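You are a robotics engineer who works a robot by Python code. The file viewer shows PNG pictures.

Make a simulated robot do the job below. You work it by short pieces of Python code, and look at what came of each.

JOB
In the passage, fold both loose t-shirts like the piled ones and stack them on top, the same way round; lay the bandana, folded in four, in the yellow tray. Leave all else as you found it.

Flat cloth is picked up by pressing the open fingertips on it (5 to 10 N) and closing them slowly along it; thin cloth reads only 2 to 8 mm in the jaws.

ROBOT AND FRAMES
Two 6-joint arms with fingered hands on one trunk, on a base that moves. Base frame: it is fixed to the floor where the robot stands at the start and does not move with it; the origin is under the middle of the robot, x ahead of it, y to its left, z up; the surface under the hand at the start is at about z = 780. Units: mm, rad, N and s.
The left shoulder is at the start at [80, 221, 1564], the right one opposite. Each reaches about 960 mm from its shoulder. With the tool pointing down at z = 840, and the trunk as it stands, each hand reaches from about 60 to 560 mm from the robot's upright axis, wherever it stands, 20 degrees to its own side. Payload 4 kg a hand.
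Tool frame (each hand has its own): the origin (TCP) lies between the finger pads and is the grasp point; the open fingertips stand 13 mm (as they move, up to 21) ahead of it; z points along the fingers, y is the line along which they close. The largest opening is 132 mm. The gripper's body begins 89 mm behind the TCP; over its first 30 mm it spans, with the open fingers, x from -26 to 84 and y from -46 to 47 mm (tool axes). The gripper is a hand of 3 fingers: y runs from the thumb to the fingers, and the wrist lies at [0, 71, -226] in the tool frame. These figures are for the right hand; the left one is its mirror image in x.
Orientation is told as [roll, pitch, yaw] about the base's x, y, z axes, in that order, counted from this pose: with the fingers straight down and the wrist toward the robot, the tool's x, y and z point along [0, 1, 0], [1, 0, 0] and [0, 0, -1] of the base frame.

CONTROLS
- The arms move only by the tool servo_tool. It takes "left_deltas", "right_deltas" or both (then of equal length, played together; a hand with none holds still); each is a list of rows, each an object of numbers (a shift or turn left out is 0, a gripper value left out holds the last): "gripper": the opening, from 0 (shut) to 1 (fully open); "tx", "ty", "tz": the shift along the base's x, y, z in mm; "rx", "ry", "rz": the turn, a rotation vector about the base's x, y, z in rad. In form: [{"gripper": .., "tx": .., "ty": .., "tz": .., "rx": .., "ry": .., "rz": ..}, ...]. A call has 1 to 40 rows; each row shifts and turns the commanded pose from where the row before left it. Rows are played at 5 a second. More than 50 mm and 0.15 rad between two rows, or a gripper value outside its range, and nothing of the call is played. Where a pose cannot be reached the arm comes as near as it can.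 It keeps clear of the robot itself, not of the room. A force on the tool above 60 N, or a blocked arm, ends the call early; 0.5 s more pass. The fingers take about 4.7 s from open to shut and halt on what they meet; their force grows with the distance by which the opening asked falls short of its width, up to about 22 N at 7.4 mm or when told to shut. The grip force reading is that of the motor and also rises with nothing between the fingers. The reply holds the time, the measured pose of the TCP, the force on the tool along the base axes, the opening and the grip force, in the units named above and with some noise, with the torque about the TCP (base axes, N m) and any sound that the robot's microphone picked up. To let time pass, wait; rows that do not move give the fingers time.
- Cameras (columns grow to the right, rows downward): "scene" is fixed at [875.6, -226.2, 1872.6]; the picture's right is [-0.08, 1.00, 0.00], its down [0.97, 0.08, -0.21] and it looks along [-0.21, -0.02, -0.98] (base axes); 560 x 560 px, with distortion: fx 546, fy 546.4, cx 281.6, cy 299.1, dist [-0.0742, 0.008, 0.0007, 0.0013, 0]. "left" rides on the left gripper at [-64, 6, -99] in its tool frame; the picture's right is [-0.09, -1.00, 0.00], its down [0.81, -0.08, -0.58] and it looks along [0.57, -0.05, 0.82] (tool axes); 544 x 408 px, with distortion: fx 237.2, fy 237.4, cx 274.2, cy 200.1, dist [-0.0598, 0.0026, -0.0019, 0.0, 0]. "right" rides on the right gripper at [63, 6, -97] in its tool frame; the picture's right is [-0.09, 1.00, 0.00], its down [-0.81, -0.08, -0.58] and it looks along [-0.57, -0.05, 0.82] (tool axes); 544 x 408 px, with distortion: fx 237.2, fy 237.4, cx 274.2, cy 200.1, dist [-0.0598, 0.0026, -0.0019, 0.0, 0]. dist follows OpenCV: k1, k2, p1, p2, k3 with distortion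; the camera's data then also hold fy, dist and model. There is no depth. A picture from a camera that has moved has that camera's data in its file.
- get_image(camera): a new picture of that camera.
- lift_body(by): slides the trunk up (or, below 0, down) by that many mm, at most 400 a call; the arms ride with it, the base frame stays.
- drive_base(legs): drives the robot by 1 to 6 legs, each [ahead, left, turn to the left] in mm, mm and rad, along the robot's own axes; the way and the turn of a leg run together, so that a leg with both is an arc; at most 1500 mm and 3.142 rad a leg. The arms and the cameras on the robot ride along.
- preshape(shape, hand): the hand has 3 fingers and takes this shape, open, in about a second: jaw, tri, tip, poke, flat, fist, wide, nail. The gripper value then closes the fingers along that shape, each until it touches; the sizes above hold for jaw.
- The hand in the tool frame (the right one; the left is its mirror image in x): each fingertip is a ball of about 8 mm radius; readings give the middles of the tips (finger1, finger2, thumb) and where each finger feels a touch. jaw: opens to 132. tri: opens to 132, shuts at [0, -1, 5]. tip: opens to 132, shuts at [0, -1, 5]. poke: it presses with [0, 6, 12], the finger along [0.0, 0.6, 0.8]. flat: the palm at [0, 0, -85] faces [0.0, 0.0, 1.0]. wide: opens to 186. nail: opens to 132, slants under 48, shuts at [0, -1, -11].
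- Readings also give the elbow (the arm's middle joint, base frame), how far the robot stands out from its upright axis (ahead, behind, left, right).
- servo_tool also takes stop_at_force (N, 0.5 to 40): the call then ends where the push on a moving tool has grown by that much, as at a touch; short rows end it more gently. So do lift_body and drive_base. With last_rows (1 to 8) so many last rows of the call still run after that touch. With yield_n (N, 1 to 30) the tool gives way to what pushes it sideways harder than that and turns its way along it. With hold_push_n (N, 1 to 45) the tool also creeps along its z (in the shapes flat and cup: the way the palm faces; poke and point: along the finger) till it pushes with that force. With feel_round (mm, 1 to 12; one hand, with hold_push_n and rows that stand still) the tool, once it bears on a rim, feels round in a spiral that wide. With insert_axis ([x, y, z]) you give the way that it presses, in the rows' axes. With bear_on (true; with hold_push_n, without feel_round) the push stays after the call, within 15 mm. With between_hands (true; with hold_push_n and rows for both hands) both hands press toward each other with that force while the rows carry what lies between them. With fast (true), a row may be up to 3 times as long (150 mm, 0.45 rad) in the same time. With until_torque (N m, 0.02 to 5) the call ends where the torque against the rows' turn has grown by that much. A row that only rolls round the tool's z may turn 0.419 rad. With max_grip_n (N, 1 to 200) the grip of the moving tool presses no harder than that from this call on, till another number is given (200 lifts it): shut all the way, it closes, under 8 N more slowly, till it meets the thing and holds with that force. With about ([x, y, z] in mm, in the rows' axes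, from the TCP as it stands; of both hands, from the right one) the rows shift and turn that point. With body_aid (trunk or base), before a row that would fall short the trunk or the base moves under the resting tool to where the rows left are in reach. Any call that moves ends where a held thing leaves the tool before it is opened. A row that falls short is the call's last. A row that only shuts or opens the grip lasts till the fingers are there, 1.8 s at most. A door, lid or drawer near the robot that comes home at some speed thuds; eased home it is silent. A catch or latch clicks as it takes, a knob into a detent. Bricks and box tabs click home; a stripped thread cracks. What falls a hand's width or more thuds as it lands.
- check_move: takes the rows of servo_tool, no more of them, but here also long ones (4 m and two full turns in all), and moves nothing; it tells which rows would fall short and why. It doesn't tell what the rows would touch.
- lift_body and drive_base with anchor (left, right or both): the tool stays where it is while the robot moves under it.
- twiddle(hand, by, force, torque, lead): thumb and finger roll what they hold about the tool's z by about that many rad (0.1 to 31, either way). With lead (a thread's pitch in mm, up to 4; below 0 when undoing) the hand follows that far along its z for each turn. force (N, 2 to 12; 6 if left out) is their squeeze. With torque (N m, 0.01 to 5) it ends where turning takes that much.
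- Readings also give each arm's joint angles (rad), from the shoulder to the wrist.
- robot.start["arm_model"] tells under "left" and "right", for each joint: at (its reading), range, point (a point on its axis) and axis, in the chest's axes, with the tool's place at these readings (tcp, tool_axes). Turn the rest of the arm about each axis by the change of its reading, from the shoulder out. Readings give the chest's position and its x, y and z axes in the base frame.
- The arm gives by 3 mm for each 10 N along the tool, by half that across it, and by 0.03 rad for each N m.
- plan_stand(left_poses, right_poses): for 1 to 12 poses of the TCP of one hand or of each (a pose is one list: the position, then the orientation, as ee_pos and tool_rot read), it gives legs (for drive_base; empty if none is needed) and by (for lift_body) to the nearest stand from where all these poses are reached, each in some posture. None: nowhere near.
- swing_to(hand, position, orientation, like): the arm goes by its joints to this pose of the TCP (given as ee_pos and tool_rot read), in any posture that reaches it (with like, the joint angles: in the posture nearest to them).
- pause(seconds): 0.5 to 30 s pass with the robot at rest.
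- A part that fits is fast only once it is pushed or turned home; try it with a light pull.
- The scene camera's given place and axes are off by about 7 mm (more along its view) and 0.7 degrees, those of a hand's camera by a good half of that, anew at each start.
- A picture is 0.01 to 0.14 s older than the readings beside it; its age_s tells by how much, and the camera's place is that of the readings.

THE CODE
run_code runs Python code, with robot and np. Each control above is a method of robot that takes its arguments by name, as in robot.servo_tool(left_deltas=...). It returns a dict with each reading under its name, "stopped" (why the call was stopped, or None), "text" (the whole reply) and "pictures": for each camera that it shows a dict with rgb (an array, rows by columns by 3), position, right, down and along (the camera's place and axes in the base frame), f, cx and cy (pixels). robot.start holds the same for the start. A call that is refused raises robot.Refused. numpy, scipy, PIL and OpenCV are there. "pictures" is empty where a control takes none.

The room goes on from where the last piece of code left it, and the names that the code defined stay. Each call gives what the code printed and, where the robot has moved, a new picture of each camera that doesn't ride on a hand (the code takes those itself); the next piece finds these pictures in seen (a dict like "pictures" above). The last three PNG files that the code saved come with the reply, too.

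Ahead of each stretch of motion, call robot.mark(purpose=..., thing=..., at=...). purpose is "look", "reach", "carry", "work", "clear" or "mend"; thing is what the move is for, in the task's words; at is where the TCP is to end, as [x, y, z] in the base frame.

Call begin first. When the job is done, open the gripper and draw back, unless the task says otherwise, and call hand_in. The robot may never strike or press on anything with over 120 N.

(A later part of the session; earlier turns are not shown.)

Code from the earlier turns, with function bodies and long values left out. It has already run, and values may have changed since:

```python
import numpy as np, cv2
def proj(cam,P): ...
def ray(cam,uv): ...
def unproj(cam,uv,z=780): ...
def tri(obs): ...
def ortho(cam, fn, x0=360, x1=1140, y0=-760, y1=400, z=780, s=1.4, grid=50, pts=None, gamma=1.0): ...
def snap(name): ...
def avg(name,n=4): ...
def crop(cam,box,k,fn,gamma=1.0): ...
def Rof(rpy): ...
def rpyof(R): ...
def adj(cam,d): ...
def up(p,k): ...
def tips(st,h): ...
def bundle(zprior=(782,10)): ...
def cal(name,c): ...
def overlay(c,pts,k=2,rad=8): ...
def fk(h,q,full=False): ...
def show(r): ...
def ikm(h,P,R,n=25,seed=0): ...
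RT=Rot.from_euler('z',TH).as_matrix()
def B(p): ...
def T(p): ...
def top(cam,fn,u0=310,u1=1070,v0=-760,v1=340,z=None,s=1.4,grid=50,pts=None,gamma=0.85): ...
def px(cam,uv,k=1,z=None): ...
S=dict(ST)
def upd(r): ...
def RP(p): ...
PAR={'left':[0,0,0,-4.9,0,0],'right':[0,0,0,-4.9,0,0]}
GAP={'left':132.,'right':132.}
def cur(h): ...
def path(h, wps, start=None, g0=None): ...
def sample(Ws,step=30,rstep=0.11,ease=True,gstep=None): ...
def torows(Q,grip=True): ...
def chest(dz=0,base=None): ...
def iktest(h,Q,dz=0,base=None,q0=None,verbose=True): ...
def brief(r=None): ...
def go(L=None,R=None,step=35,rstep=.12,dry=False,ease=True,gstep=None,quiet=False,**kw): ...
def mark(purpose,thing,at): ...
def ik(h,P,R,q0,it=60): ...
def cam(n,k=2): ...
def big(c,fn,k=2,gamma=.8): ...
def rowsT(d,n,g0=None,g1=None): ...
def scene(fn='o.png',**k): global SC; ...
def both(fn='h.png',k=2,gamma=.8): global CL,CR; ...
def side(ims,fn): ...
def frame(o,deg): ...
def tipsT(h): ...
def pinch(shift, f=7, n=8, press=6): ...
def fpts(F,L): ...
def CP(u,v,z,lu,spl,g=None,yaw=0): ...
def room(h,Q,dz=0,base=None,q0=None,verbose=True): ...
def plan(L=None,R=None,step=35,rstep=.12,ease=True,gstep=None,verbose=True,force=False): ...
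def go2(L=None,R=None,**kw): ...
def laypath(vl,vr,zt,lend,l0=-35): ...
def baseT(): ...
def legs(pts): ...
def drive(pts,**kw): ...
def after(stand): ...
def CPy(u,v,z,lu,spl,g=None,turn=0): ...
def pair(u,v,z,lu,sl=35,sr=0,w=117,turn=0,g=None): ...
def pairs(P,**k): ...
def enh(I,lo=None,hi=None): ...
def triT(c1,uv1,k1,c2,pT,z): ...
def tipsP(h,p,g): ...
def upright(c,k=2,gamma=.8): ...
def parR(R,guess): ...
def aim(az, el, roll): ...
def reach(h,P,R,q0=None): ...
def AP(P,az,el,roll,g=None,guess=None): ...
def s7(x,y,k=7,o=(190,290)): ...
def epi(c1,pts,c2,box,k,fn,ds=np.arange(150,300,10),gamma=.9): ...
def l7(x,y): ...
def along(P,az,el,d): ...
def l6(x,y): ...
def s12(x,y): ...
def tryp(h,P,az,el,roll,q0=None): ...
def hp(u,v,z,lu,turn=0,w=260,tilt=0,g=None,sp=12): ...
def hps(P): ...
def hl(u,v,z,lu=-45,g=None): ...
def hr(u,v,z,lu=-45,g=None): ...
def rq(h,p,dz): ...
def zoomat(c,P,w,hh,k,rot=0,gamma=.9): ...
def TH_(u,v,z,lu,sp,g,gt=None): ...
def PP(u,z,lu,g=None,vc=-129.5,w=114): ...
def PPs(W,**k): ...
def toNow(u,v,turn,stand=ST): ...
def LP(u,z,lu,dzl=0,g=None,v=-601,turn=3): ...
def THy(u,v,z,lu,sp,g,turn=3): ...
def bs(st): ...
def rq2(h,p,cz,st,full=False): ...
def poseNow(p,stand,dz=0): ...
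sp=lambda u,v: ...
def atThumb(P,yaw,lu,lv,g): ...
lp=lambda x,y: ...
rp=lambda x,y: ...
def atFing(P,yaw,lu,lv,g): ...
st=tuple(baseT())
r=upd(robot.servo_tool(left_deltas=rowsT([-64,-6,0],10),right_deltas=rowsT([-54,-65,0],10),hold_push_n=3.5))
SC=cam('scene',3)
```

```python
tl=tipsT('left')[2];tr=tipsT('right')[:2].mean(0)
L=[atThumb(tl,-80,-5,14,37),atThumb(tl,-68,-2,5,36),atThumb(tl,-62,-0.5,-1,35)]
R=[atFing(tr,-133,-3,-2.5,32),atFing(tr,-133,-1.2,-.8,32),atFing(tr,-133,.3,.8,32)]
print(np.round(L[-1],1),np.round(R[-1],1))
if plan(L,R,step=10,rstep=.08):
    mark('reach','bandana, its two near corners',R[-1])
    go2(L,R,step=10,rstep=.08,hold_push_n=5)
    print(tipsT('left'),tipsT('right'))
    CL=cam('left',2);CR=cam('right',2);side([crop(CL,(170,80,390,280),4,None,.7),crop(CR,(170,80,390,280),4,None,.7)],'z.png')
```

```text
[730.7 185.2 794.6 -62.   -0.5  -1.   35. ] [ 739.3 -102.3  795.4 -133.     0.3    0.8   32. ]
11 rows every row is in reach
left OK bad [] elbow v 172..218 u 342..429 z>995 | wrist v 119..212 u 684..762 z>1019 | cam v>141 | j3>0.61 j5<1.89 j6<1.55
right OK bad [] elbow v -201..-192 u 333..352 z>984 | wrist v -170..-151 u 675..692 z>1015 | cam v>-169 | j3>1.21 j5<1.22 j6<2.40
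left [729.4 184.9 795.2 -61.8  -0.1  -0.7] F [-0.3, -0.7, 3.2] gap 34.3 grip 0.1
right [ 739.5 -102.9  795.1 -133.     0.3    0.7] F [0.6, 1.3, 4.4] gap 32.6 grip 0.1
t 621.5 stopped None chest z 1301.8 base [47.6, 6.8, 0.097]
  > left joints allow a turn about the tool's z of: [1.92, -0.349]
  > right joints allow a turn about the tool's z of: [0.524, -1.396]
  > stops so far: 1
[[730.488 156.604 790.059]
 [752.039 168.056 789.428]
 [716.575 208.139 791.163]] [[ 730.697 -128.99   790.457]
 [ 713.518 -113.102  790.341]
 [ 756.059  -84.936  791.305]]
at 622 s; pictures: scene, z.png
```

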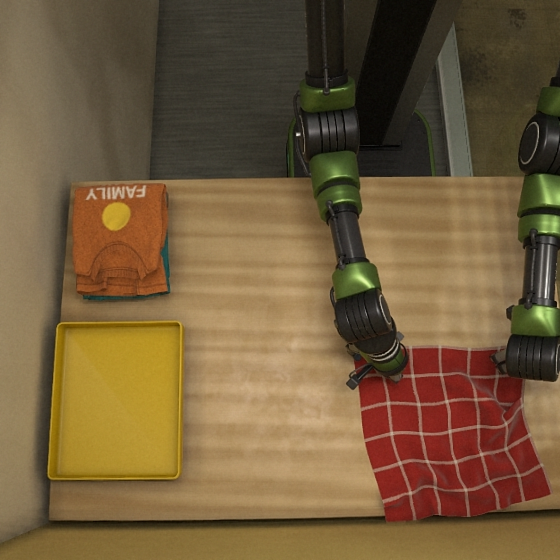

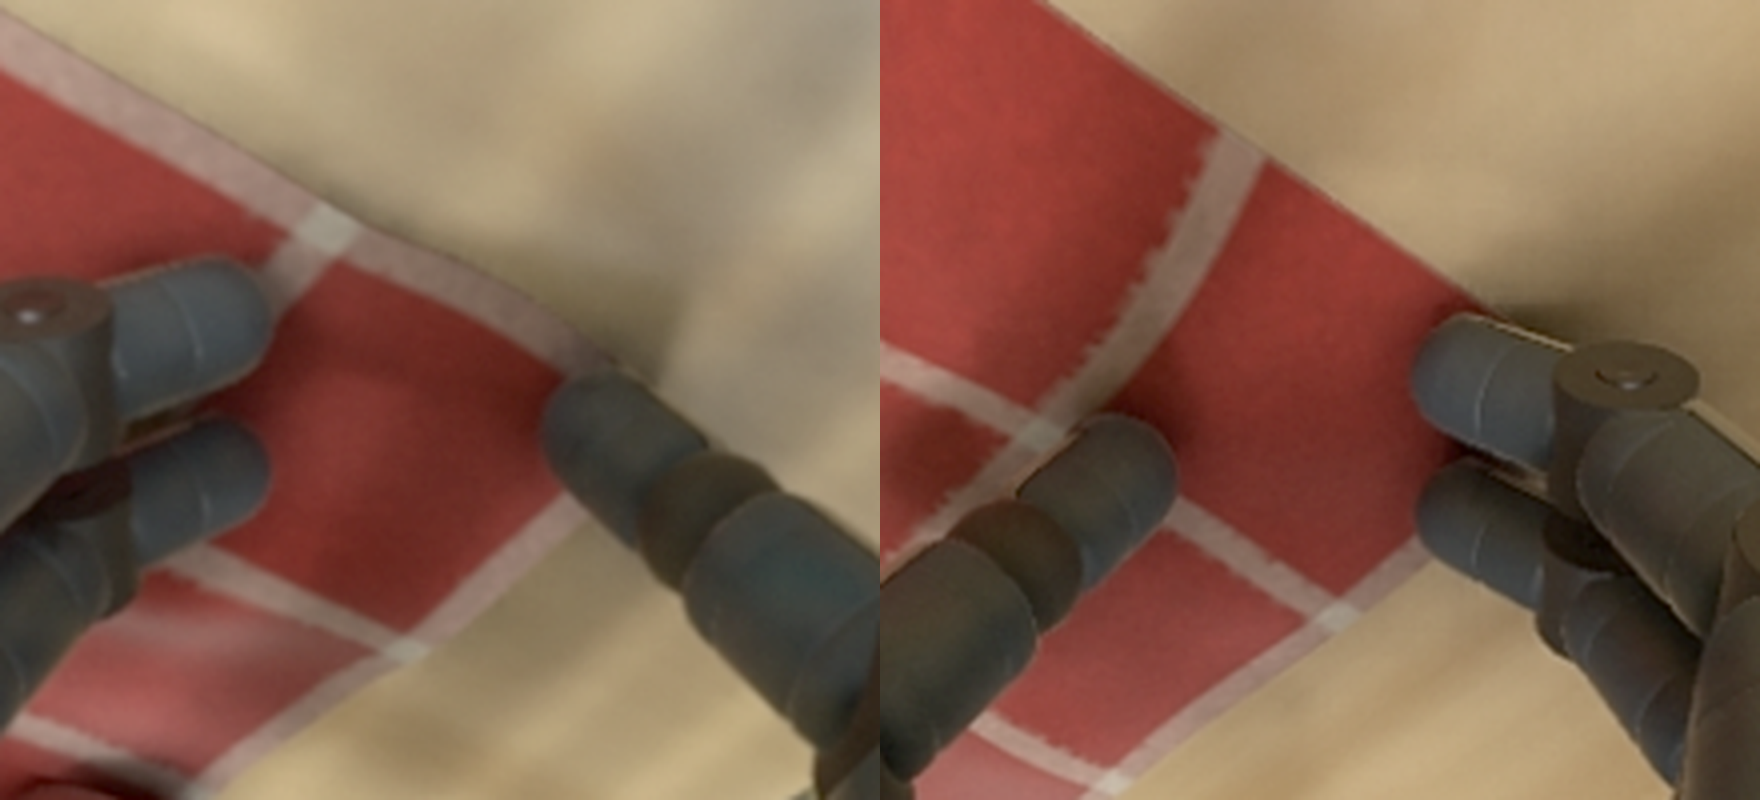

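```python
a=cur('left');b=cur('right')
go2([[a[0],a[1],None,-62,-0.8,0.7,35]],[[b[0],b[1],None,-133,1.0,1.4,32]],hold_push_n=7,quiet=True)
print(tipsT('left'),tipsT('right'))
pinch({'left':(4,-13),'right':(7,11)},f=7.5,n=10,press=3)
print(tipsT('left'),tipsT('right'))
CL=cam('left',2);CR=cam('right',2);side([crop(CL,(170,80,390,280),4,None,.7),crop(CR,(170,80,390,280),4,None,.7)],'z.png')
```

```text
[[730.881 158.027 789.445]
 [751.799 167.671 789.77 ]
 [717.204 207.843 789.841]] [[ 731.824 -128.259  791.482]
 [ 715.135 -112.288  791.114]
 [ 756.149  -84.875  791.685]]
pressed {'left': (np.float64(794.6), [0.2, -0.7, 6.8]), 'right': (np.float64(795.2), [1.0, 1.9, 7.8])}
left [733.7 171.4 794.  -61.9  -0.9   0.6] F [1.3, -2.2, 8.4] gap 0.0 grip 21.7
right [ 745.5  -92.2  792.  -133.     0.9    1.4] F [-1.4, -0.8, 8.0] gap 6.8 grip 21.8
t 626.8 stopped None chest z 1301.7 base [47.6, 6.8, 0.097]
[[723.877 163.971 789.322]
 [745.205 174.341 789.65 ]
 [732.462 171.863 790.474]] [[ 749.617 -104.886  789.038]
 [ 732.583  -88.986  789.222]
 [ 749.385  -88.991  791.163]]
at 629 s; pictures: scene, z.png
```

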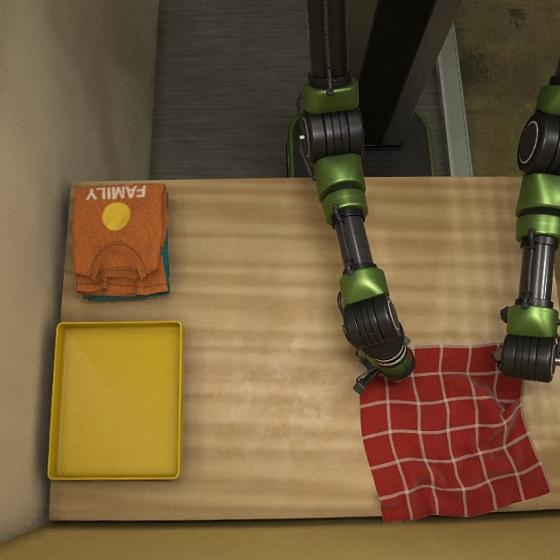

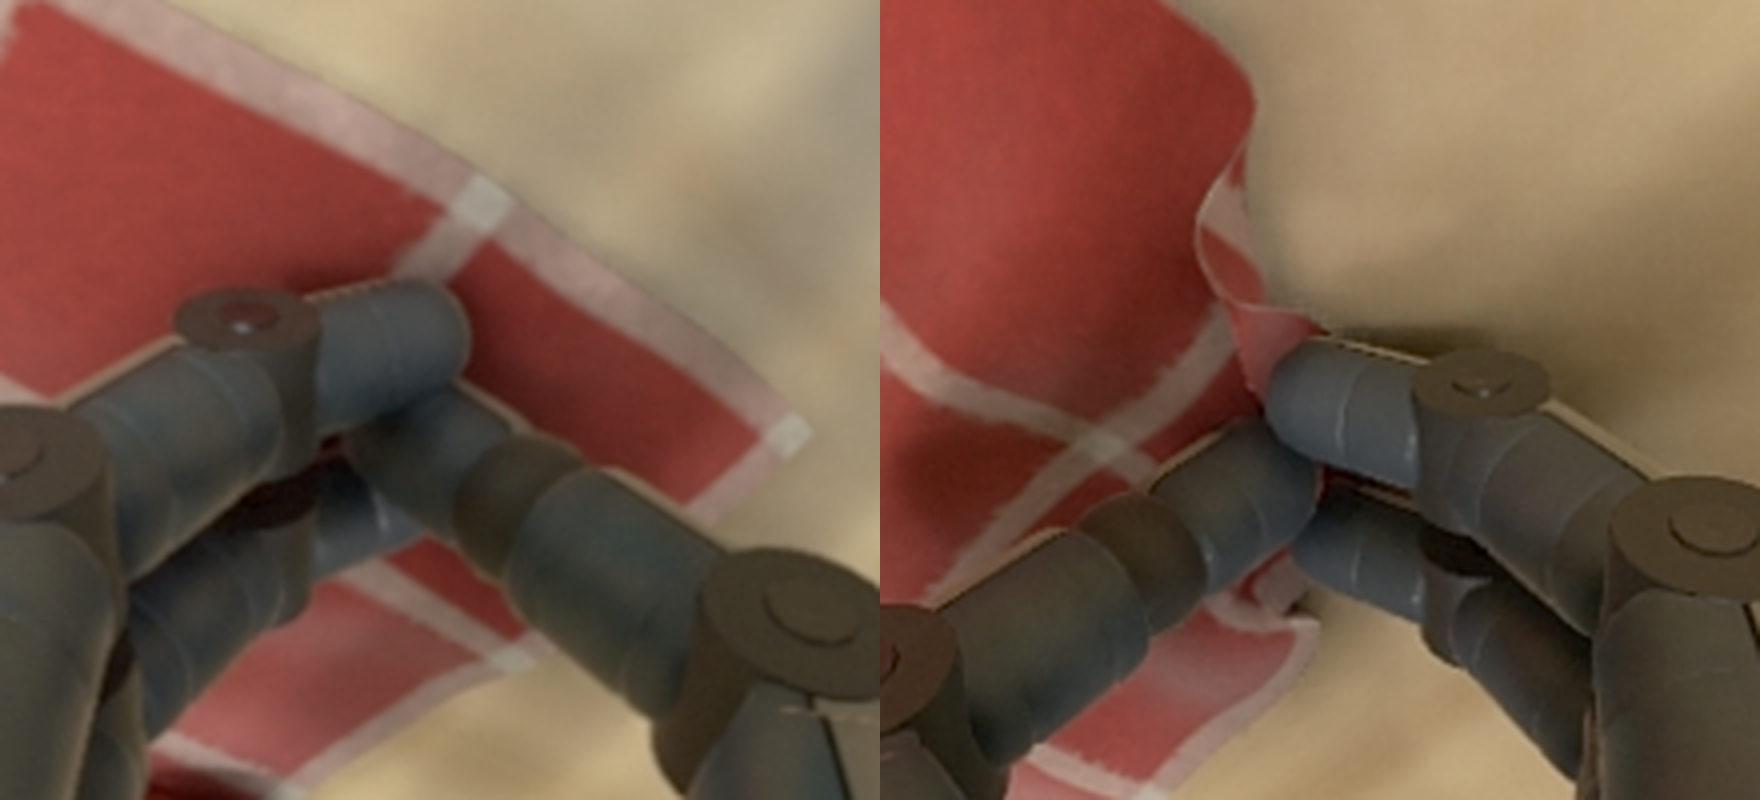

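```python
print(S['left_fingertips'],S['right_fingertips'],S['left_ft_torque'],S['right_ft_torque'])
lp=lambda x,y: np.array([170,80])+up((x,y),4)
print([px(CL,lp(*p),1,783).round(1) for p in((812,430),(492,178),(540,665))])
mark('mend','bandana, left corner',[728,183,795])
a=cur('left');b=cur('right')
L=[[a[0],a[1],802,-62,-1,1,0],[731,178,805,-62,-1.4,2.5,20],[729,182,803,-62,-1.4,2.5,40]]
R=[[b[0],b[1],801,-133,1,1],[745,-86,812,-133,0,0],[744,-72,820,-133,0,0]]
go2(L,R,step=8,gstep=5.5)
CL=cam('left',2);CR=cam('right',2);side([crop(CL,(170,80,390,280),4,None,.7),crop(CR,(170,80,390,280),4,None,.7)],'z.png')
print(tipsT('left'))
```

```text
[[-12.2, 1.8, 4.6], [11.5, 2.7, 4.5], [-0.9, -1.1, 3.5]] [[11.6, 6.4, 3.2], [-11.7, 6.4, 2.9], [0.6, -5.0, 0.7]] [0.11, -0.01, -0.02] [0.03, 0.13, 0.01]
[array([706.6, 219.2, 783. ]), array([703.2, 162.3, 783. ]), array([764.2, 216.6, 783. ])]
left [728.6 182.2 799.1 -62.   -1.2   2.5] F [-0.5, -0.8, 1.2] gap 39.1 grip 0.0
right [ 744.   -71.5  815.3 -133.     0.5    0.1] F [0.5, -0.1, -1.1] gap 5.8 grip 22.6
t 632.1 stopped None chest z 1301.7 base [47.6, 6.8, 0.097]
  > left joints allow a turn about the tool's z of: [1.92, -0.698]
  > right joints allow a turn about the tool's z of: [0.349, -1.396]
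  > stops so far: 1
[[731.103 151.749 794.094]
 [752.115 162.715 794.655]
 [714.772 207.445 793.685]]
at 632 s; pictures: scene, z.png
```

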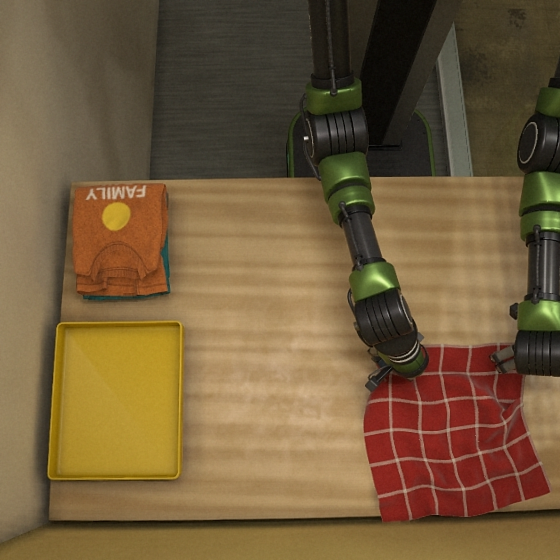

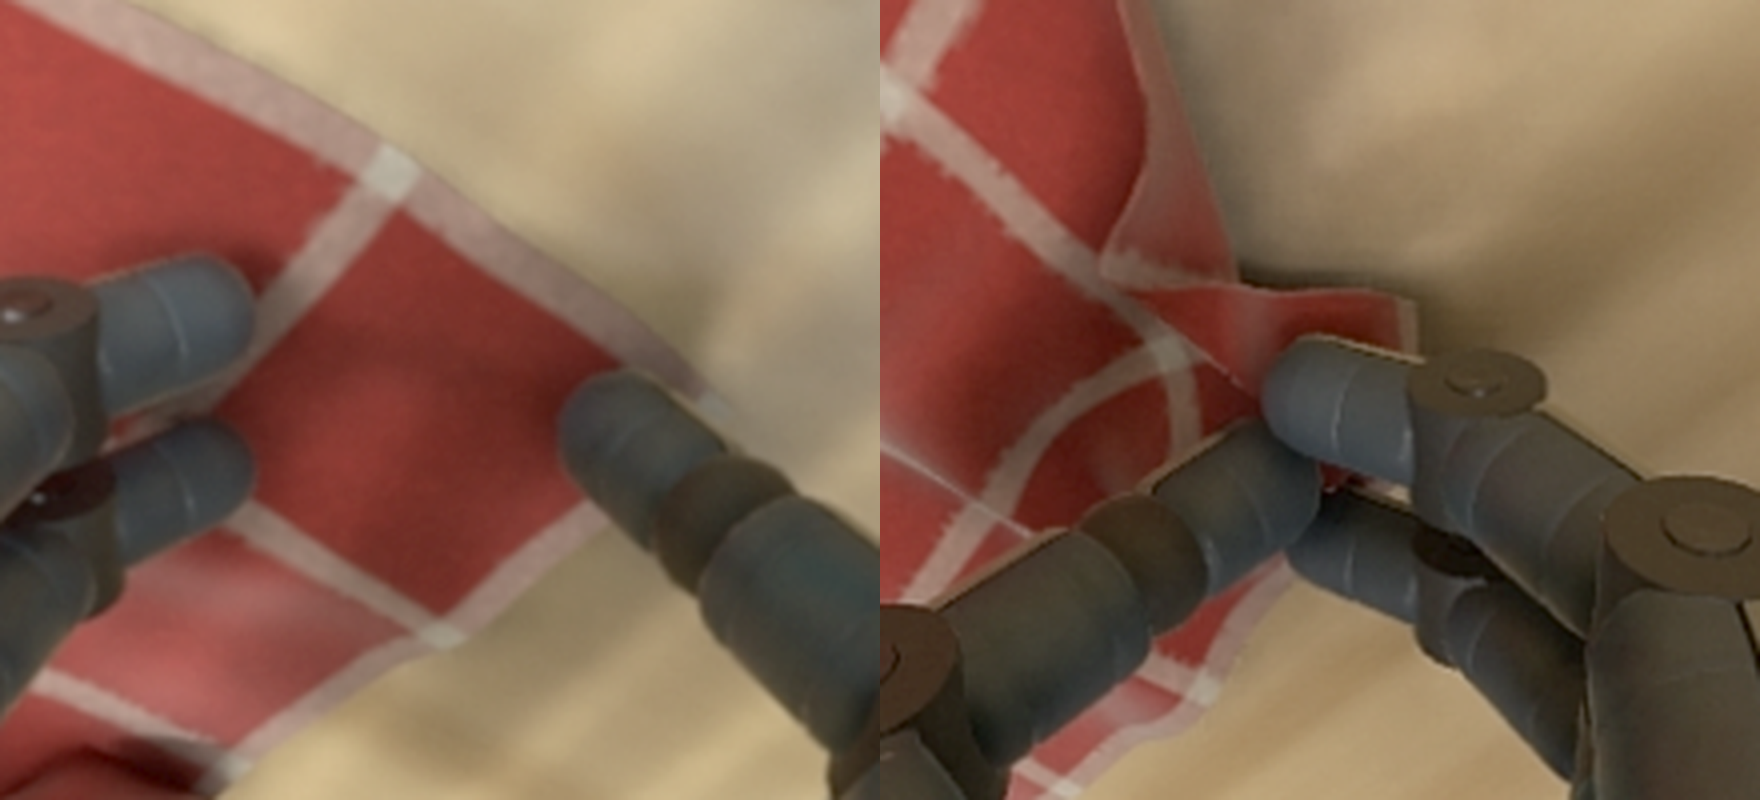

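```python
def tq(h):
    return T(np.array(S[h+'_ft_torque'],float))
t0=tq('left').copy();f0=T(np.array(S['left_contact_force'],float));print(t0,f0)
def cop(h='left'):
    t=tq(h)-t0;f=T(np.array(S[h+'_contact_force'],float))-f0
    # contact plane 13 mm under the TCP
    x=(-t[1]*1000-13*f[0])/f[2];y=(t[0]*1000-13*f[1])/f[2]
    R=RT.T@Rof(S[h+'_tool_rot']);d=np.array([x,y,0])@R
    return 'F %s  cop tool x %.1f y %.1f'%(f.round(1),d[0],d[1])
a=cur('left');go2([[a[0],a[1],796,-62,-1.2,2.2,40]],None,quiet=True)
r=upd(robot.servo_tool(left_deltas=[{}]*5,hold_push_n=9));print(cop(),S.get('left_touch'),tipsT('left'),S['left_finger_gap'])
```

```text
[ 0.113 -0.09  -0.03 ] [-0.567 -0.754  1.2  ]
F [-1.2 -0.3  7.6]  cop tool x 3.6 y -28.3 [None, None, [-2.3, -28.4, 14.6]] [[731.458 151.765 790.773]
 [752.448 162.771 791.381]
 [715.01  207.428 790.786]] 39.1
at 634 s; pictures: scene
```

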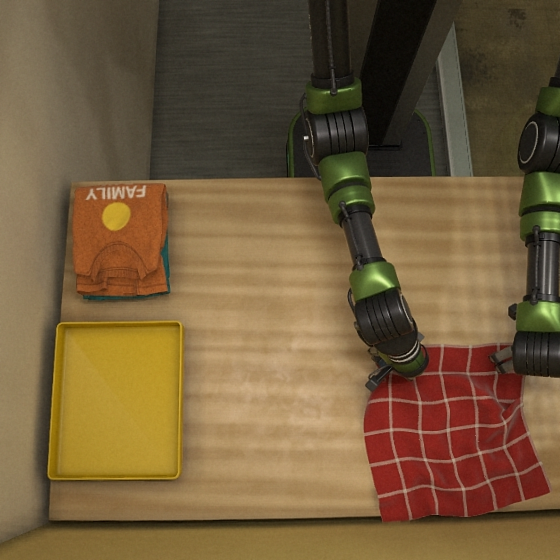

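```python
def step(h,g1,dtilt,n=3,f=9,sh=(0,0)):
    R=Rof(S[h+'_tool_rot']);w=R[:,0]*np.radians(dtilt)/n   # about tool x
    rows=rowsT([sh[0],sh[1],0],n,GAP[h],g1) if abs(g1-GAP[h])>1 else rowsT([sh[0],sh[1],0],n)
    for x in rows: x.update(rx=float(w[0]),ry=float(w[1]),rz=float(w[2]))
    r=upd(robot.servo_tool(**{h+'_deltas':rows},hold_push_n=f));GAP[h]=g1
    print(cop(h),'gap',S[h+'_finger_gap'],'z',tipsT(h)[:,2].round(1),cur(h)[2:].round(1),S[h+'_fingertips'],r['stopped'])
# sign: +rotation about tool x moves the +y side (fingers) along +z (down)
step('left',40,1.3,n=2)
```

```text
F [-0.6 -1.2  6.2]  cop tool x -11.3 y -43.0 gap 39.8 z [788.8 789.6 790.3] [794.8 -62.   -0.8   0.7] [[-12.1, 27.8, 6.4], [11.6, 28.0, 5.8], [-0.4, -29.0, 4.0]] None
at 635 s; pictures: scene
```

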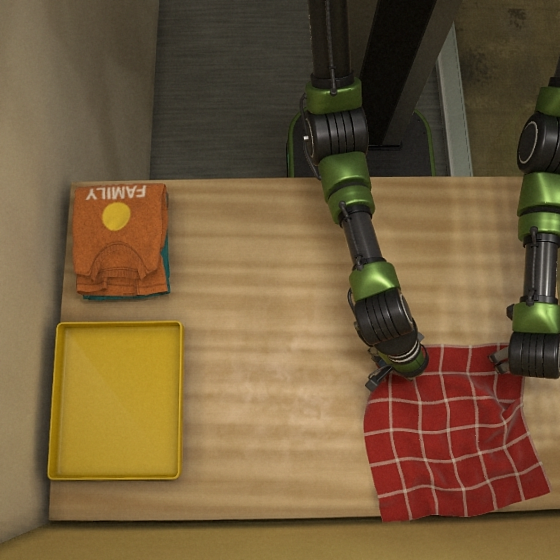

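```python
step('left',25,-.6,n=4)
CL=cam('left',2);crop(CL,(170,80,390,280),4,'z.png',.7);print(tipsT('left'),S.get('left_touch'))
```

```text
F [-0.1 -0.5  8.9]  cop tool x -8.0 y -6.0 gap 14.3 z [787.9 789.1 790.4] [791.8 -62.   -1.4   1.5] [[-11.1, 9.0, 4.1], [12.2, 10.0, 3.2], [0.9, -10.4, 1.0]] None
[[724.399 168.357 787.918]
 [745.419 178.434 789.062]
 [725.824 191.194 790.445]] [None, None, [-2.3, -28.4, 14.6]]
at 637 s; pictures: scene, z.png
```

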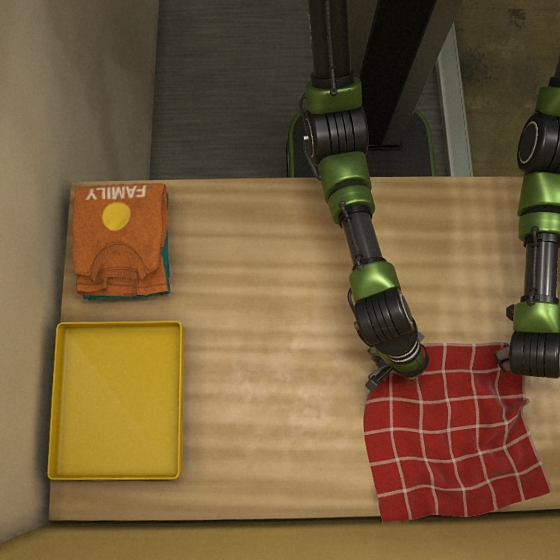

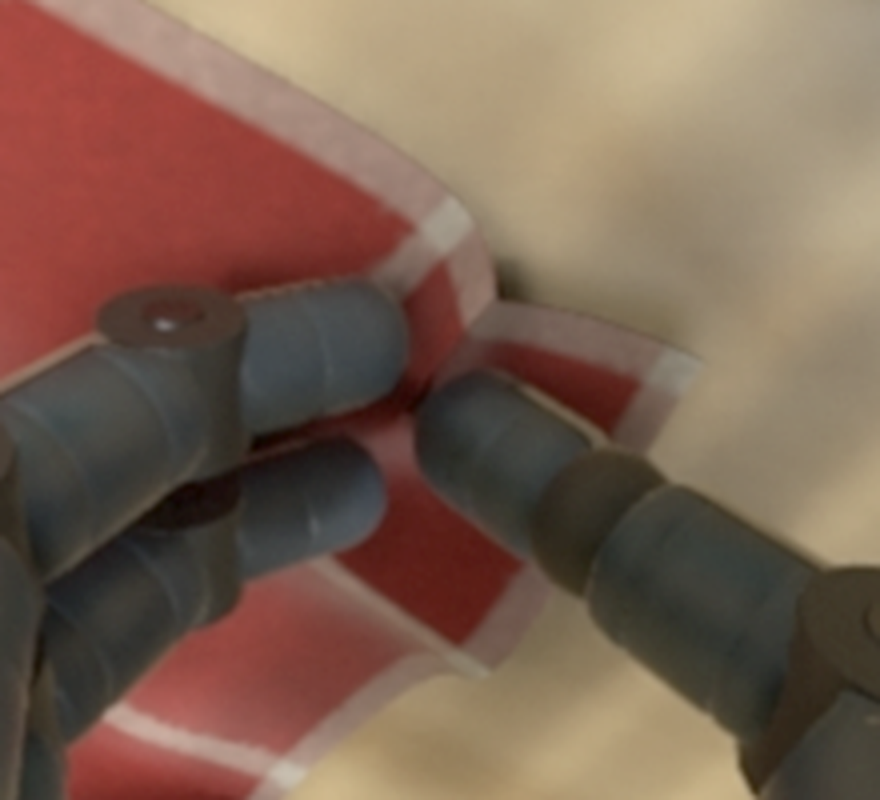

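```python
GAP['left']=14
rows=rowsT([-3.5,7,0],5,14,0)+[{}]*2
r=upd(robot.servo_tool(left_deltas=rows,hold_push_n=8));GAP['left']=0;brief(r);print(tipsT('left'))
CL=cam('left',2);a=crop(CL,(170,80,390,280),4,None,.7)
if S['left_finger_gap']>2:
    r=upd(robot.servo_tool(left_deltas=rowsT([0,-2,23],4)));brief(r)
CL=cam('left',2);side([a,crop(CL,(170,80,390,280),4,None,.7)],'z.png')
```

```text
left [726.3 187.8 791.6 -62.   -1.4   1.6] F [0.8, -2.7, 8.4] gap 6.5 grip 22.0
right [ 743.7  -71.8  815.5 -133.     0.5    0.1] F [0.9, 0.0, -0.9] gap 5.8 grip 21.6
t 638.2 stopped None chest z 1301.7 base [47.6, 6.8, 0.097]
  > left_mean force: [0.93, -2.71, 8.23]
  > right_mean force: [0.87, 0.11, -0.89]
  > left joints allow a turn about the tool's z of: [1.92, -0.524]
  > stops so far: 1
[[719.192 176.533 790.141]
 [738.026 192.225 790.672]
 [724.423 192.032 790.833]]
left [724.9 187.3 810.6 -62.   -1.2   1.5] F [-0.2, -1.0, 0.5] gap 5.1 grip 22.2
right [ 743.9  -71.4  815.4 -133.     0.5    0.1] F [0.6, -0.2, -1.0] gap 5.8 grip 22.3
t 639.4 stopped None chest z 1301.7 base [47.6, 6.8, 0.097]
  > left joints allow a turn about the tool's z of: [1.92, 0.0]
  > stops so far: 1
at 639 s; pictures: scene, z.png
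```

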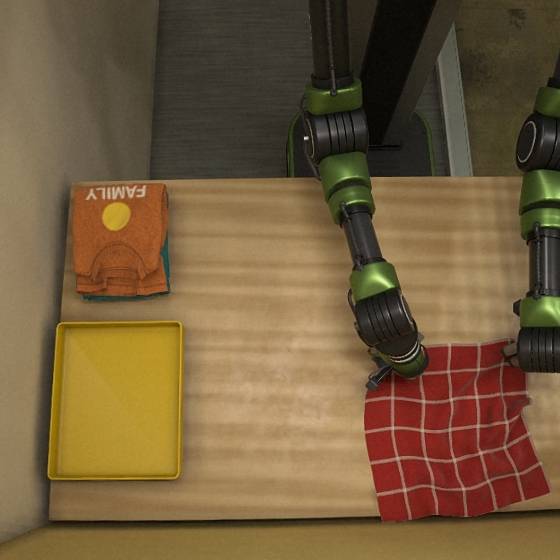

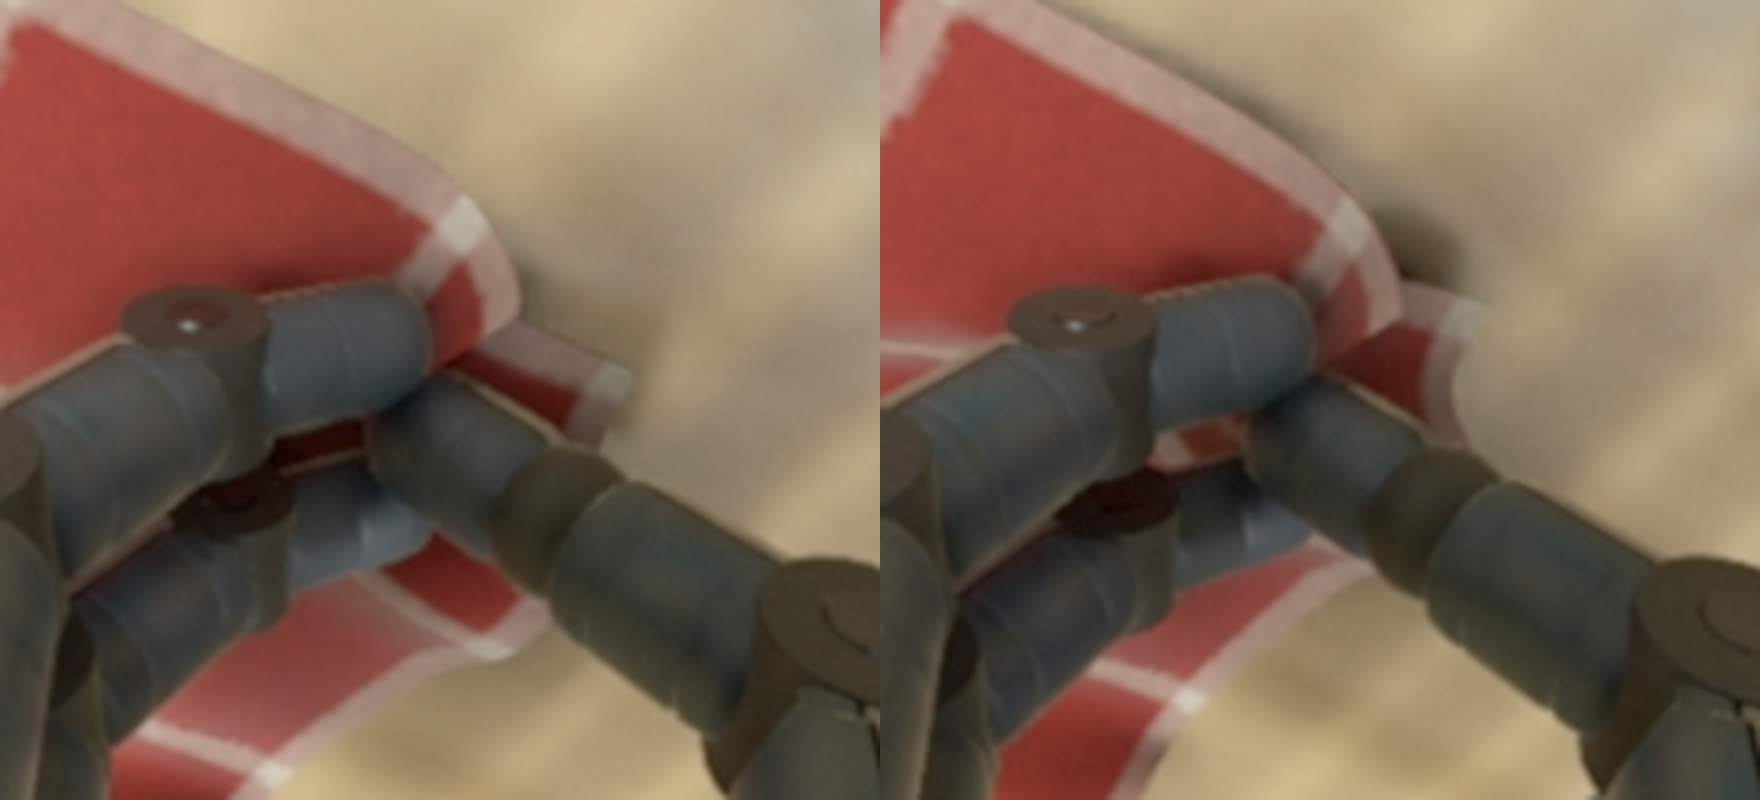

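```python
def best(h,P,yaw,cz,st,lus,lv=0):
    out=[]
    for lu in lus:
        o=rq2(h,[*P,yaw,lu,lv],cz,st,True)
        if o is not None and o[0][3]>.5 and abs(o[0][5])<1.97 and o[0][3]<2.5: return '%d: %.2f/%.2f E%s W%s'%(lu,o[0][3],o[0][5],o[1].round().astype(int).tolist(),o[2].round().astype(int).tolist())
    return '-'
for st in ((25,-290,0),(25,-290,12)):
    print(st)
    for nm,v,z,czs in (('P0',-345,1120,(1588,)),('P1',-165,945,(1588,1500,1420)),('P2',-260,900,(1500,1420)),('P3',-312,805,(1500,1420))):
        for cz in czs:
            print(nm,cz,'L',best('left',[352,v,z+6],45,cz,st,(-10,-20,-30,-40,-50)),'| R',best('right',[616,v,z-6],-58,cz,st,(0,-5,-10,-15,-20,-25,-30,-40)))
```

```text
(25, -290, 0)
P0 1588 L -10: 2.15/-1.95 E[132, -85, 1210] W[362, -295, 1357] | R -10: 1.54/-1.95 E[288, -472, 1255] W[614, -405, 1343]
P1 1588 L -10: 1.91/-1.80 E[26, -51, 1219] W[362, -115, 1182] | R -10: 0.51/-1.19 E[347, -376, 1323] W[614, -225, 1168]
P1 1500 L -20: 2.23/-1.82 E[-12, -39, 1143] W[322, -115, 1180] | R 0: 0.73/-1.53 E[356, -380, 1242] W[653, -225, 1165]
P1 1420 L -30: 2.49/-1.82 E[-35, -26, 1073] W[283, -115, 1171] | R 0: 1.02/-1.73 E[349, -384, 1153] W[653, -225, 1165]
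P2 1500 L -10: 1.96/-1.74 E[63, -39, 1125] W[362, -210, 1137] | R 0: 0.82/-1.60 E[340, -429, 1209] W[653, -320, 1120]
P2 1420 L -10: 2.17/-1.94 E[75, -46, 1043] W[362, -210, 1137] | R 0: 1.13/-1.80 E[329, -433, 1120] W[653, -320, 1120]
P3 1500 L -10: 1.59/-1.44 E[98, -56, 1121] W[362, -262, 1042] | R -10: 0.67/-1.31 E[321, -452, 1190] W[614, -372, 1028]
P3 1420 L -10: 1.85/-1.63 E[91, -51, 1042] W[362, -262, 1042] | R 0: 0.86/-1.64 E[332, -453, 1118] W[653, -372, 1025]
(25, -290, 12)
P0 1588 L -10: 2.02/-1.97 E[118, -98, 1216] W[362, -295, 1357] | R -15: 1.79/-1.96 E[274, -464, 1229] W[594, -405, 1342]
P1 1588 L -10: 1.80/-1.81 E[26, -46, 1211] W[362, -115, 1182] | R 0: 0.66/-1.39 E[374, -371, 1302] W[653, -225, 1165]
P1 1500 L -20: 2.13/-1.85 E[-9, -37, 1128] W[322, -115, 1180] | R 0: 1.08/-1.64 E[350, -384, 1192] W[653, -225, 1165]
P1 1420 L -30: 2.39/-1.87 E[-29, -28, 1053] W[283, -115, 1171] | R 0: 1.30/-1.82 E[352, -383, 1114] W[653, -225, 1165]
P2 1500 L -10: 1.84/-1.77 E[57, -51, 1121] W[362, -210, 1137] | R 0: 1.12/-1.69 E[331, -427, 1170] W[653, -320, 1120]
P2 1420 L -10: 2.05/-1.96 E[69, -57, 1041] W[362, -210, 1137] | R 0: 1.37/-1.88 E[328, -428, 1089] W[653, -320, 1120]
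P3 1500 L -10: 1.47/-1.46 E[88, -71, 1122] W[362, -262, 1042] | R 0: 0.73/-1.49 E[355, -440, 1182] W[653, -372, 1025]
P3 1420 L -10: 1.73/-1.66 E[80, -65, 1042] W[362, -262, 1042] | R 0: 1.14/-1.74 E[323, -447, 1083] W[653, -372, 1025]
at 639 s; pictures: none, as the robot has not moved
```

```python
for st in ((20,-285,0),(20,-285,8),(15,-280,14)):
    print(st)
    cz=1503
    for nm,v,z in (('P0',-345,1120),('Pm',-260,1030),('P1',-165,945),('P2',-260,900),('P3',-312,805)):
        print(nm,'L',best('left',[352,v,z+6],45,cz,st,(-10,-15,-20,-25,-30,-40,-50)),'| R',best('right',[616,v,z-6],-58,cz,st,(0,-5,-10,-15,-20,-25,-30,-40)))
    for (u,z,lu) in ((281,797,-58),(348,777,-62),(340,1000,-38)):
        print('clamp',u,rq2('left',CP(u,-255+62,z,lu,18,0),cz,st),'|',rq2('right',CP(u,-255-62,z,lu,-14,0),cz,st))
```

```text
(20, -285, 0)
P0 L -40: 2.44/-1.84 E[105, -59, 1124] W[245, -295, 1331] | R -30: 1.92/-1.91 E[247, -471, 1153] W[536, -405, 1328]
Pm L -20: 2.34/-1.91 E[62, -31, 1128] W[322, -210, 1265] | R 0: 1.23/-1.90 E[330, -429, 1207] W[653, -320, 1250]
P1 L -15: 2.18/-1.91 E[9, -40, 1137] W[342, -115, 1182] | R 0: 0.69/-1.52 E[356, -376, 1250] W[653, -225, 1165]
P2 L -10: 1.94/-1.73 E[64, -37, 1127] W[362, -210, 1137] | R 0: 0.78/-1.58 E[341, -425, 1217] W[653, -320, 1120]
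P3 L -10: 1.57/-1.43 E[99, -56, 1124] W[362, -262, 1042] | R -10: 0.61/-1.29 E[325, -447, 1200] W[614, -372, 1028]
clamp 281 1.68/-0.69/1.04 E[19, 121, 1183] | 1.64/-0.89/1.37 E[77, -656, 1158]
clamp 348 1.53/-0.56/0.39 E[-23, 32, 1160] | 1.48/-0.72/1.03 E[42, -609, 1145]
clamp 340 2.39/-1.78/0.23 E[-54, 1, 1166] | 2.34/-1.79/0.60 E[5, -591, 1149]
(20, -285, 8)
P0 L -40: 2.37/-1.84 E[87, -70, 1125] W[245, -295, 1331] | R -30: 2.03/-1.95 E[252, -465, 1143] W[536, -405, 1328]
Pm L -20: 2.26/-1.93 E[57, -41, 1125] W[322, -210, 1265] | R 0: 1.39/-1.95 E[332, -425, 1186] W[653, -320, 1250]
P1 L -15: 2.11/-1.93 E[11, -37, 1130] W[342, -115, 1182] | R 0: 0.96/-1.61 E[350, -380, 1211] W[653, -225, 1165]
P2 L -10: 1.86/-1.75 E[61, -44, 1124] W[362, -210, 1137] | R 0: 1.00/-1.66 E[333, -425, 1186] W[653, -320, 1120]
P3 L -10: 1.48/-1.45 E[92, -65, 1125] W[362, -262, 1042] | R 0: 0.50/-1.41 E[373, -436, 1213] W[653, -372, 1025]
clamp 281 1.67/-0.69/0.67 E[-46, 88, 1172] | 1.66/-0.94/1.61 E[142, -658, 1164]
clamp 348 1.50/-0.60/0.27 E[-42, 19, 1149] | 1.51/-0.73/1.22 E[79, -621, 1152]
clamp 340 2.34/-1.83/0.23 E[-53, -4, 1149] | 2.40/-1.74/0.64 E[14, -605, 1164]
(15, -280, 14)
P0 L -40: 2.30/-1.84 E[73, -78, 1127] W[245, -295, 1331] | R -40: 2.17/-1.81 E[213, -460, 1129] W[500, -405, 1311]
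Pm L -20: 2.18/-1.94 E[53, -47, 1124] W[322, -210, 1265] | R -5: 1.56/-1.95 E[316, -420, 1166] W[634, -320, 1252]
P1 L -15: 2.04/-1.93 E[12, -35, 1126] W[342, -115, 1182] | R 0: 1.09/-1.66 E[346, -376, 1192] W[653, -225, 1165]
P2 L -10: 1.78/-1.76 E[58, -49, 1124] W[362, -210, 1137] | R 0: 1.12/-1.71 E[328, -418, 1172] W[653, -320, 1120]
P3 L -10: 1.39/-1.45 E[88, -72, 1128] W[362, -262, 1042] | R 0: 0.70/-1.50 E[356, -431, 1187] W[653, -372, 1025]
clamp 281 1.64/-0.72/0.49 E[-78, 66, 1162] | 1.67/-0.98/1.79 E[187, -648, 1170]
clamp 348 1.46/-0.63/0.21 E[-53, 12, 1141] | 1.54/-0.73/1.31 E[98, -622, 1160]
clamp 340 2.28/-1.86/0.23 E[-52, -7, 1138] | 2.43/-1.70/0.62 E[9, -602, 1178]
at 639 s; pictures: none, as the robot has not moved
```

```python
mark('carry','bandana, lift and turn it',[590,-55,1120])
r=upd(robot.lift_body(by=201))
for h in('left','right'): PAR[h]=list(cur(h))
brief(r)
SW=(20,-225,8)
def HB(u,v,z,turn,yl,yr,lul,lur,w=262,dz=8,lvl=0,lvr=0,g=None):
    d=np.array([-np.sin(np.radians(turn)),np.cos(np.radians(turn))])*w/2
    return [u+d[0],v+d[1],z+dz/2,yl,lul,lvl,g],[u-d[0],v-d[1],z-dz/2,yr,lur,lvr,g]
P0=HB(484,-285,1128,90,45,-58,-42,-32)
P0n=[poseNow(p,SW) for p in P0];print(np.round(np.array([p[:6] for p in P0n],float)))
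X=[HB(722,50,1060,10,-54,-126,-12,-6,260,2),HB(680,30,1115,25,-34,-113,-28,-18,260,6),HB(600,-5,1130,48,-4,-93,-38,-28,261,8),HB(535,-40,1130,68,21,-77,-42,-32,262,8),P0n]
L=[x[0] for x in X];R=[x[1] for x in X]
print(plan(L,R,step=30,rstep=.1))
both('b.png')
```

```text
left [ 724.9  186.8 1011.6  -62.    -1.2    1.5] F [-0.5, -0.9, 0.8] gap 5.1 grip 21.8
right [ 743.8  -71.8 1015.1 -133.     0.6    0.2] F [0.8, 0.1, -1.4] gap 5.8 grip 21.9
t 642.3 stopped None chest z 1503.2 base [47.6, 6.8, 0.097]
  > stops so far: 1
[[ 371.  -99. 1132.   38.  -42.    5.]
 [ 630. -133. 1124.  -65.  -32.    4.]]
23 rows left hand would fall short: row 2, 3, 4, 5, 6, 7, 8, 9, 10, 11, 12, 13, 14, 15, 16, 17, 18, 19, 20, 21, 22, 23 (row 2: joint 5 at its end (1 is at the shoulder); short by 18.0 mm and 0.07 rad; the last pose is in reach with the trunk moved by -50.0 mm; with body_aid the robot looks for a place from which the rows are in reach)
left OK bad [(2, 14, np.float64(0.06)), (3, 30, np.float64(0.14)), (4, 45, np.float64(0.2)), (5, 59, np.float64(0.26)), (6, 73, np.float64(0.32)), (7, 87, np.float64(0.38)), (8, 100, np.float64(0.43)), (9, 113, np.float64(0.48)), (10, 125, np.float64(0.53)), (11, 133, np.float64(0.57)), (12, 136, np.float64(0.58)), (13, 131, np.float64(0.56)), (14, 119, np.float64(0.51)), (15, 101, np.float64(0.44)), (16, 79, np.float64(0.35)), (17, 57, np.float64(0.26)), (18, 39, np.float64(0.17)), (19, 22, np.float64(0.1)), (20, 3, np.float64(0.02))] elbow v 176..220 u 124..413 z>1124 | wrist v -35..130 u 264..753 z>1239 | cam v>-148 | j3>0.81 j5<2.01 j6<1.61
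right OK bad [] elbow v -208..-180 u 251..360 z>1144 | wrist v -181..-123 u 536..698 z>1241 | cam v>-130 | j3>1.21 j5<1.93 j6<2.47
False
at 643 s; pictures: scene, b.png
```

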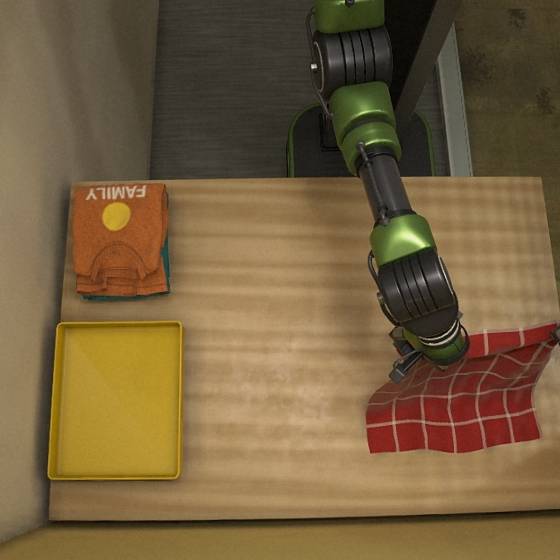

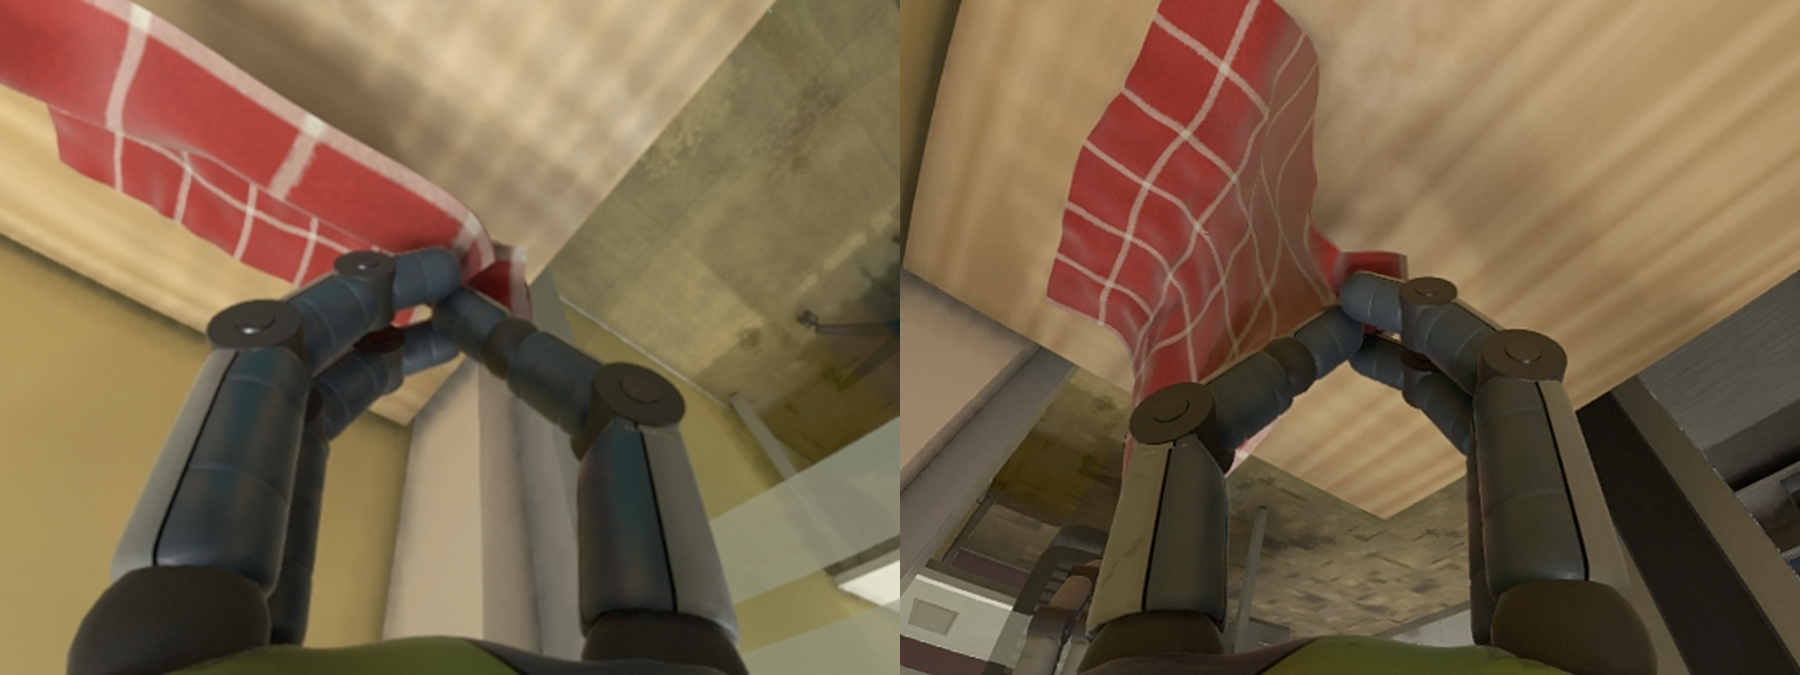

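```python
X=[HB(715,50,1015,11,-56,-126,-13,-3,260,0),HB(665,25,1020,28,-36,-112,-31,-8,260,4),HB(590,-15,1028,50,-4,-94,-41,-12,261,6),HB(535,-70,1060,70,22,-77,-42,-20,262,8),P0n]
L=[x[0] for x in X];R=[x[1] for x in X]
if plan(L,R,step=26,rstep=.1):
    go2(L,R,step=26,rstep=.1)
    both('b.png')
    print(after(SW))
```

```text
24 rows left hand would fall short: row 2, 3, 4, 5, 6, 7, 8, 9, 10, 11, 12, 13, 14, 15, 16, 17, 18, 19, 20, 21, 22, 23, 24 (row 2: joint 5 at its end (1 is at the shoulder); short by 5.0 mm and 0.017 rad; the last pose is in reach with the trunk moved by -50.0 mm; with body_aid the robot looks for a place from which the rows are in reach)
left OK bad [(2, 3, np.float64(0.01)), (3, 9, np.float64(0.04)), (4, 14, np.float64(0.06)), (5, 18, np.float64(0.08)), (6, 22, np.float64(0.1)), (7, 25, np.float64(0.11)), (8, 28, np.float64(0.12)), (9, 30, np.float64(0.13)), (10, 30, np.float64(0.13)), (11, 27, np.float64(0.11)), (12, 22, np.float64(0.09)), (13, 16, np.float64(0.07)), (14, 11, np.float64(0.05)), (15, 4, np.float64(0.02))] elbow v 180..239 u 104..413 z>1124 | wrist v -35..130 u 264..753 z>1239 | cam v>-148 | j3>0.81 j5<2.01 j6<1.61
right OK bad [] elbow v -209..-180 u 251..360 z>1144 | wrist v -185..-123 u 536..698 z>1237 | cam v>-130 | j3>1.21 j5<1.93 j6<2.47
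at 643 s; pictures: scene
```

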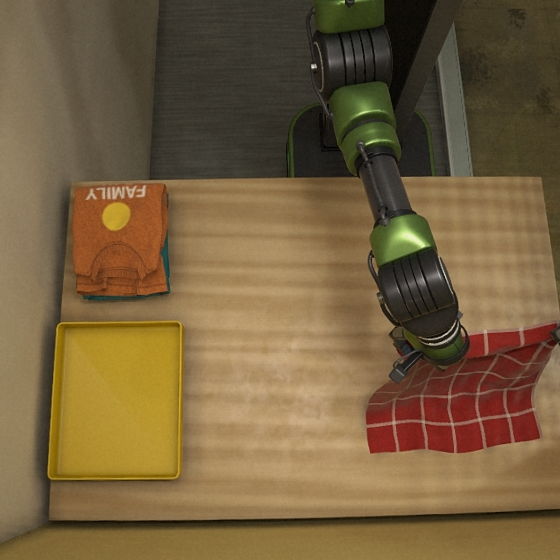

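```python
st=tuple(baseT())
def minlean(h,p,cz,st,start=0):
    for lu in np.arange(start,-75,-3.):
        o=rq2(h,[*p[:4],lu,p[5]],cz,st,True)
        if o is not None and abs(o[0][5])<1.93 and o[0][3]>.5: return lu
W=[(722,53,1012,9,-61,-128,0,0,260,-2),(700,42,1008,17,-54,-121,0,0,260,0),(662,22,1004,29,-38,-111,0,0,260,3),(622,0,1004,41,-19,-101,0,0,261,5),(585,-22,1010,53,0,-92,0,0,261,6),(545,-60,1040,66,18,-80,0,0,262,8),(520,-92,1085,76,30,-71,0,0,262,8)]
X=[HB(*w) for w in W]
for x in X:
    x[0][4]=minlean('left',x[0],1503,st);x[1][4]=minlean('right',x[1],1503,st)
print([(x[0][4],x[1][4]) for x in X])
```

```text
[(np.float64(-21.0), np.float64(0.0)), (np.float64(-30.0), np.float64(0.0)), (np.float64(-42.0), np.float64(0.0)), (np.float64(-45.0), np.float64(0.0)), (np.float64(-45.0), np.float64(0.0)), (np.float64(-42.0), np.float64(0.0)), (np.float64(-39.0), np.float64(-21.0))]
at 643 s; pictures: none, as the robot has not moved
```

```python
ll=[-22,-33,-44,-47,-47,-45,-42];lr=[-1,-2,-4,-6,-9,-15,-25]
X=[HB(*w[:6],a,b,*w[8:]) for w,a,b in zip(W,ll,lr)]
X=[([724,186,1010,-62,-10,1,None],[743,-72,1014,-133,0,0,None])]+X+[P0n]
L=[x[0] for x in X];R=[x[1] for x in X]
if plan(L,R,step=26,rstep=.11):
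    go2(L,R,step=26,rstep=.11)
    both('b.png')
    print(after(SW))
```

```text
26 rows every row is in reach
left OK bad [] elbow v 180..252 u 87..413 z>1124 | wrist v -35..130 u 264..753 z>1207 | cam v>-148 | j3>0.81 j5<1.97 j6<1.61
right OK bad [] elbow v -211..-180 u 251..360 z>1144 | wrist v -191..-123 u 536..698 z>1224 | cam v>-131 | j3>1.21 j5<1.93 j6<2.47
left [ 370.7  -98.9 1132.    37.4  -41.7    5.7] F [2.4, -2.3, 1.6] gap 3.7 grip 22.0
right [ 631.3 -132.7 1125.2  -65.1  -31.6    3.5] F [-0.7, 1.2, -0.5] gap 4.1 grip 22.7
t 649.0 stopped None chest z 1502.8 base [47.6, 6.8, 0.097]
  > left joints allow a turn about the tool's z of: [0.175, -1.222]
  > right joints allow a turn about the tool's z of: [1.571, 0.0]
  > stops so far: 1
{'left elbow': array([  75.,  -11., 1124.]), 'left tcp': array([ 353., -285., 1132.]), 'right elbow': array([ 248., -409., 1144.]), 'right tcp': array([ 616., -285., 1125.])}
at 650 s; pictures: scene, b.png
```

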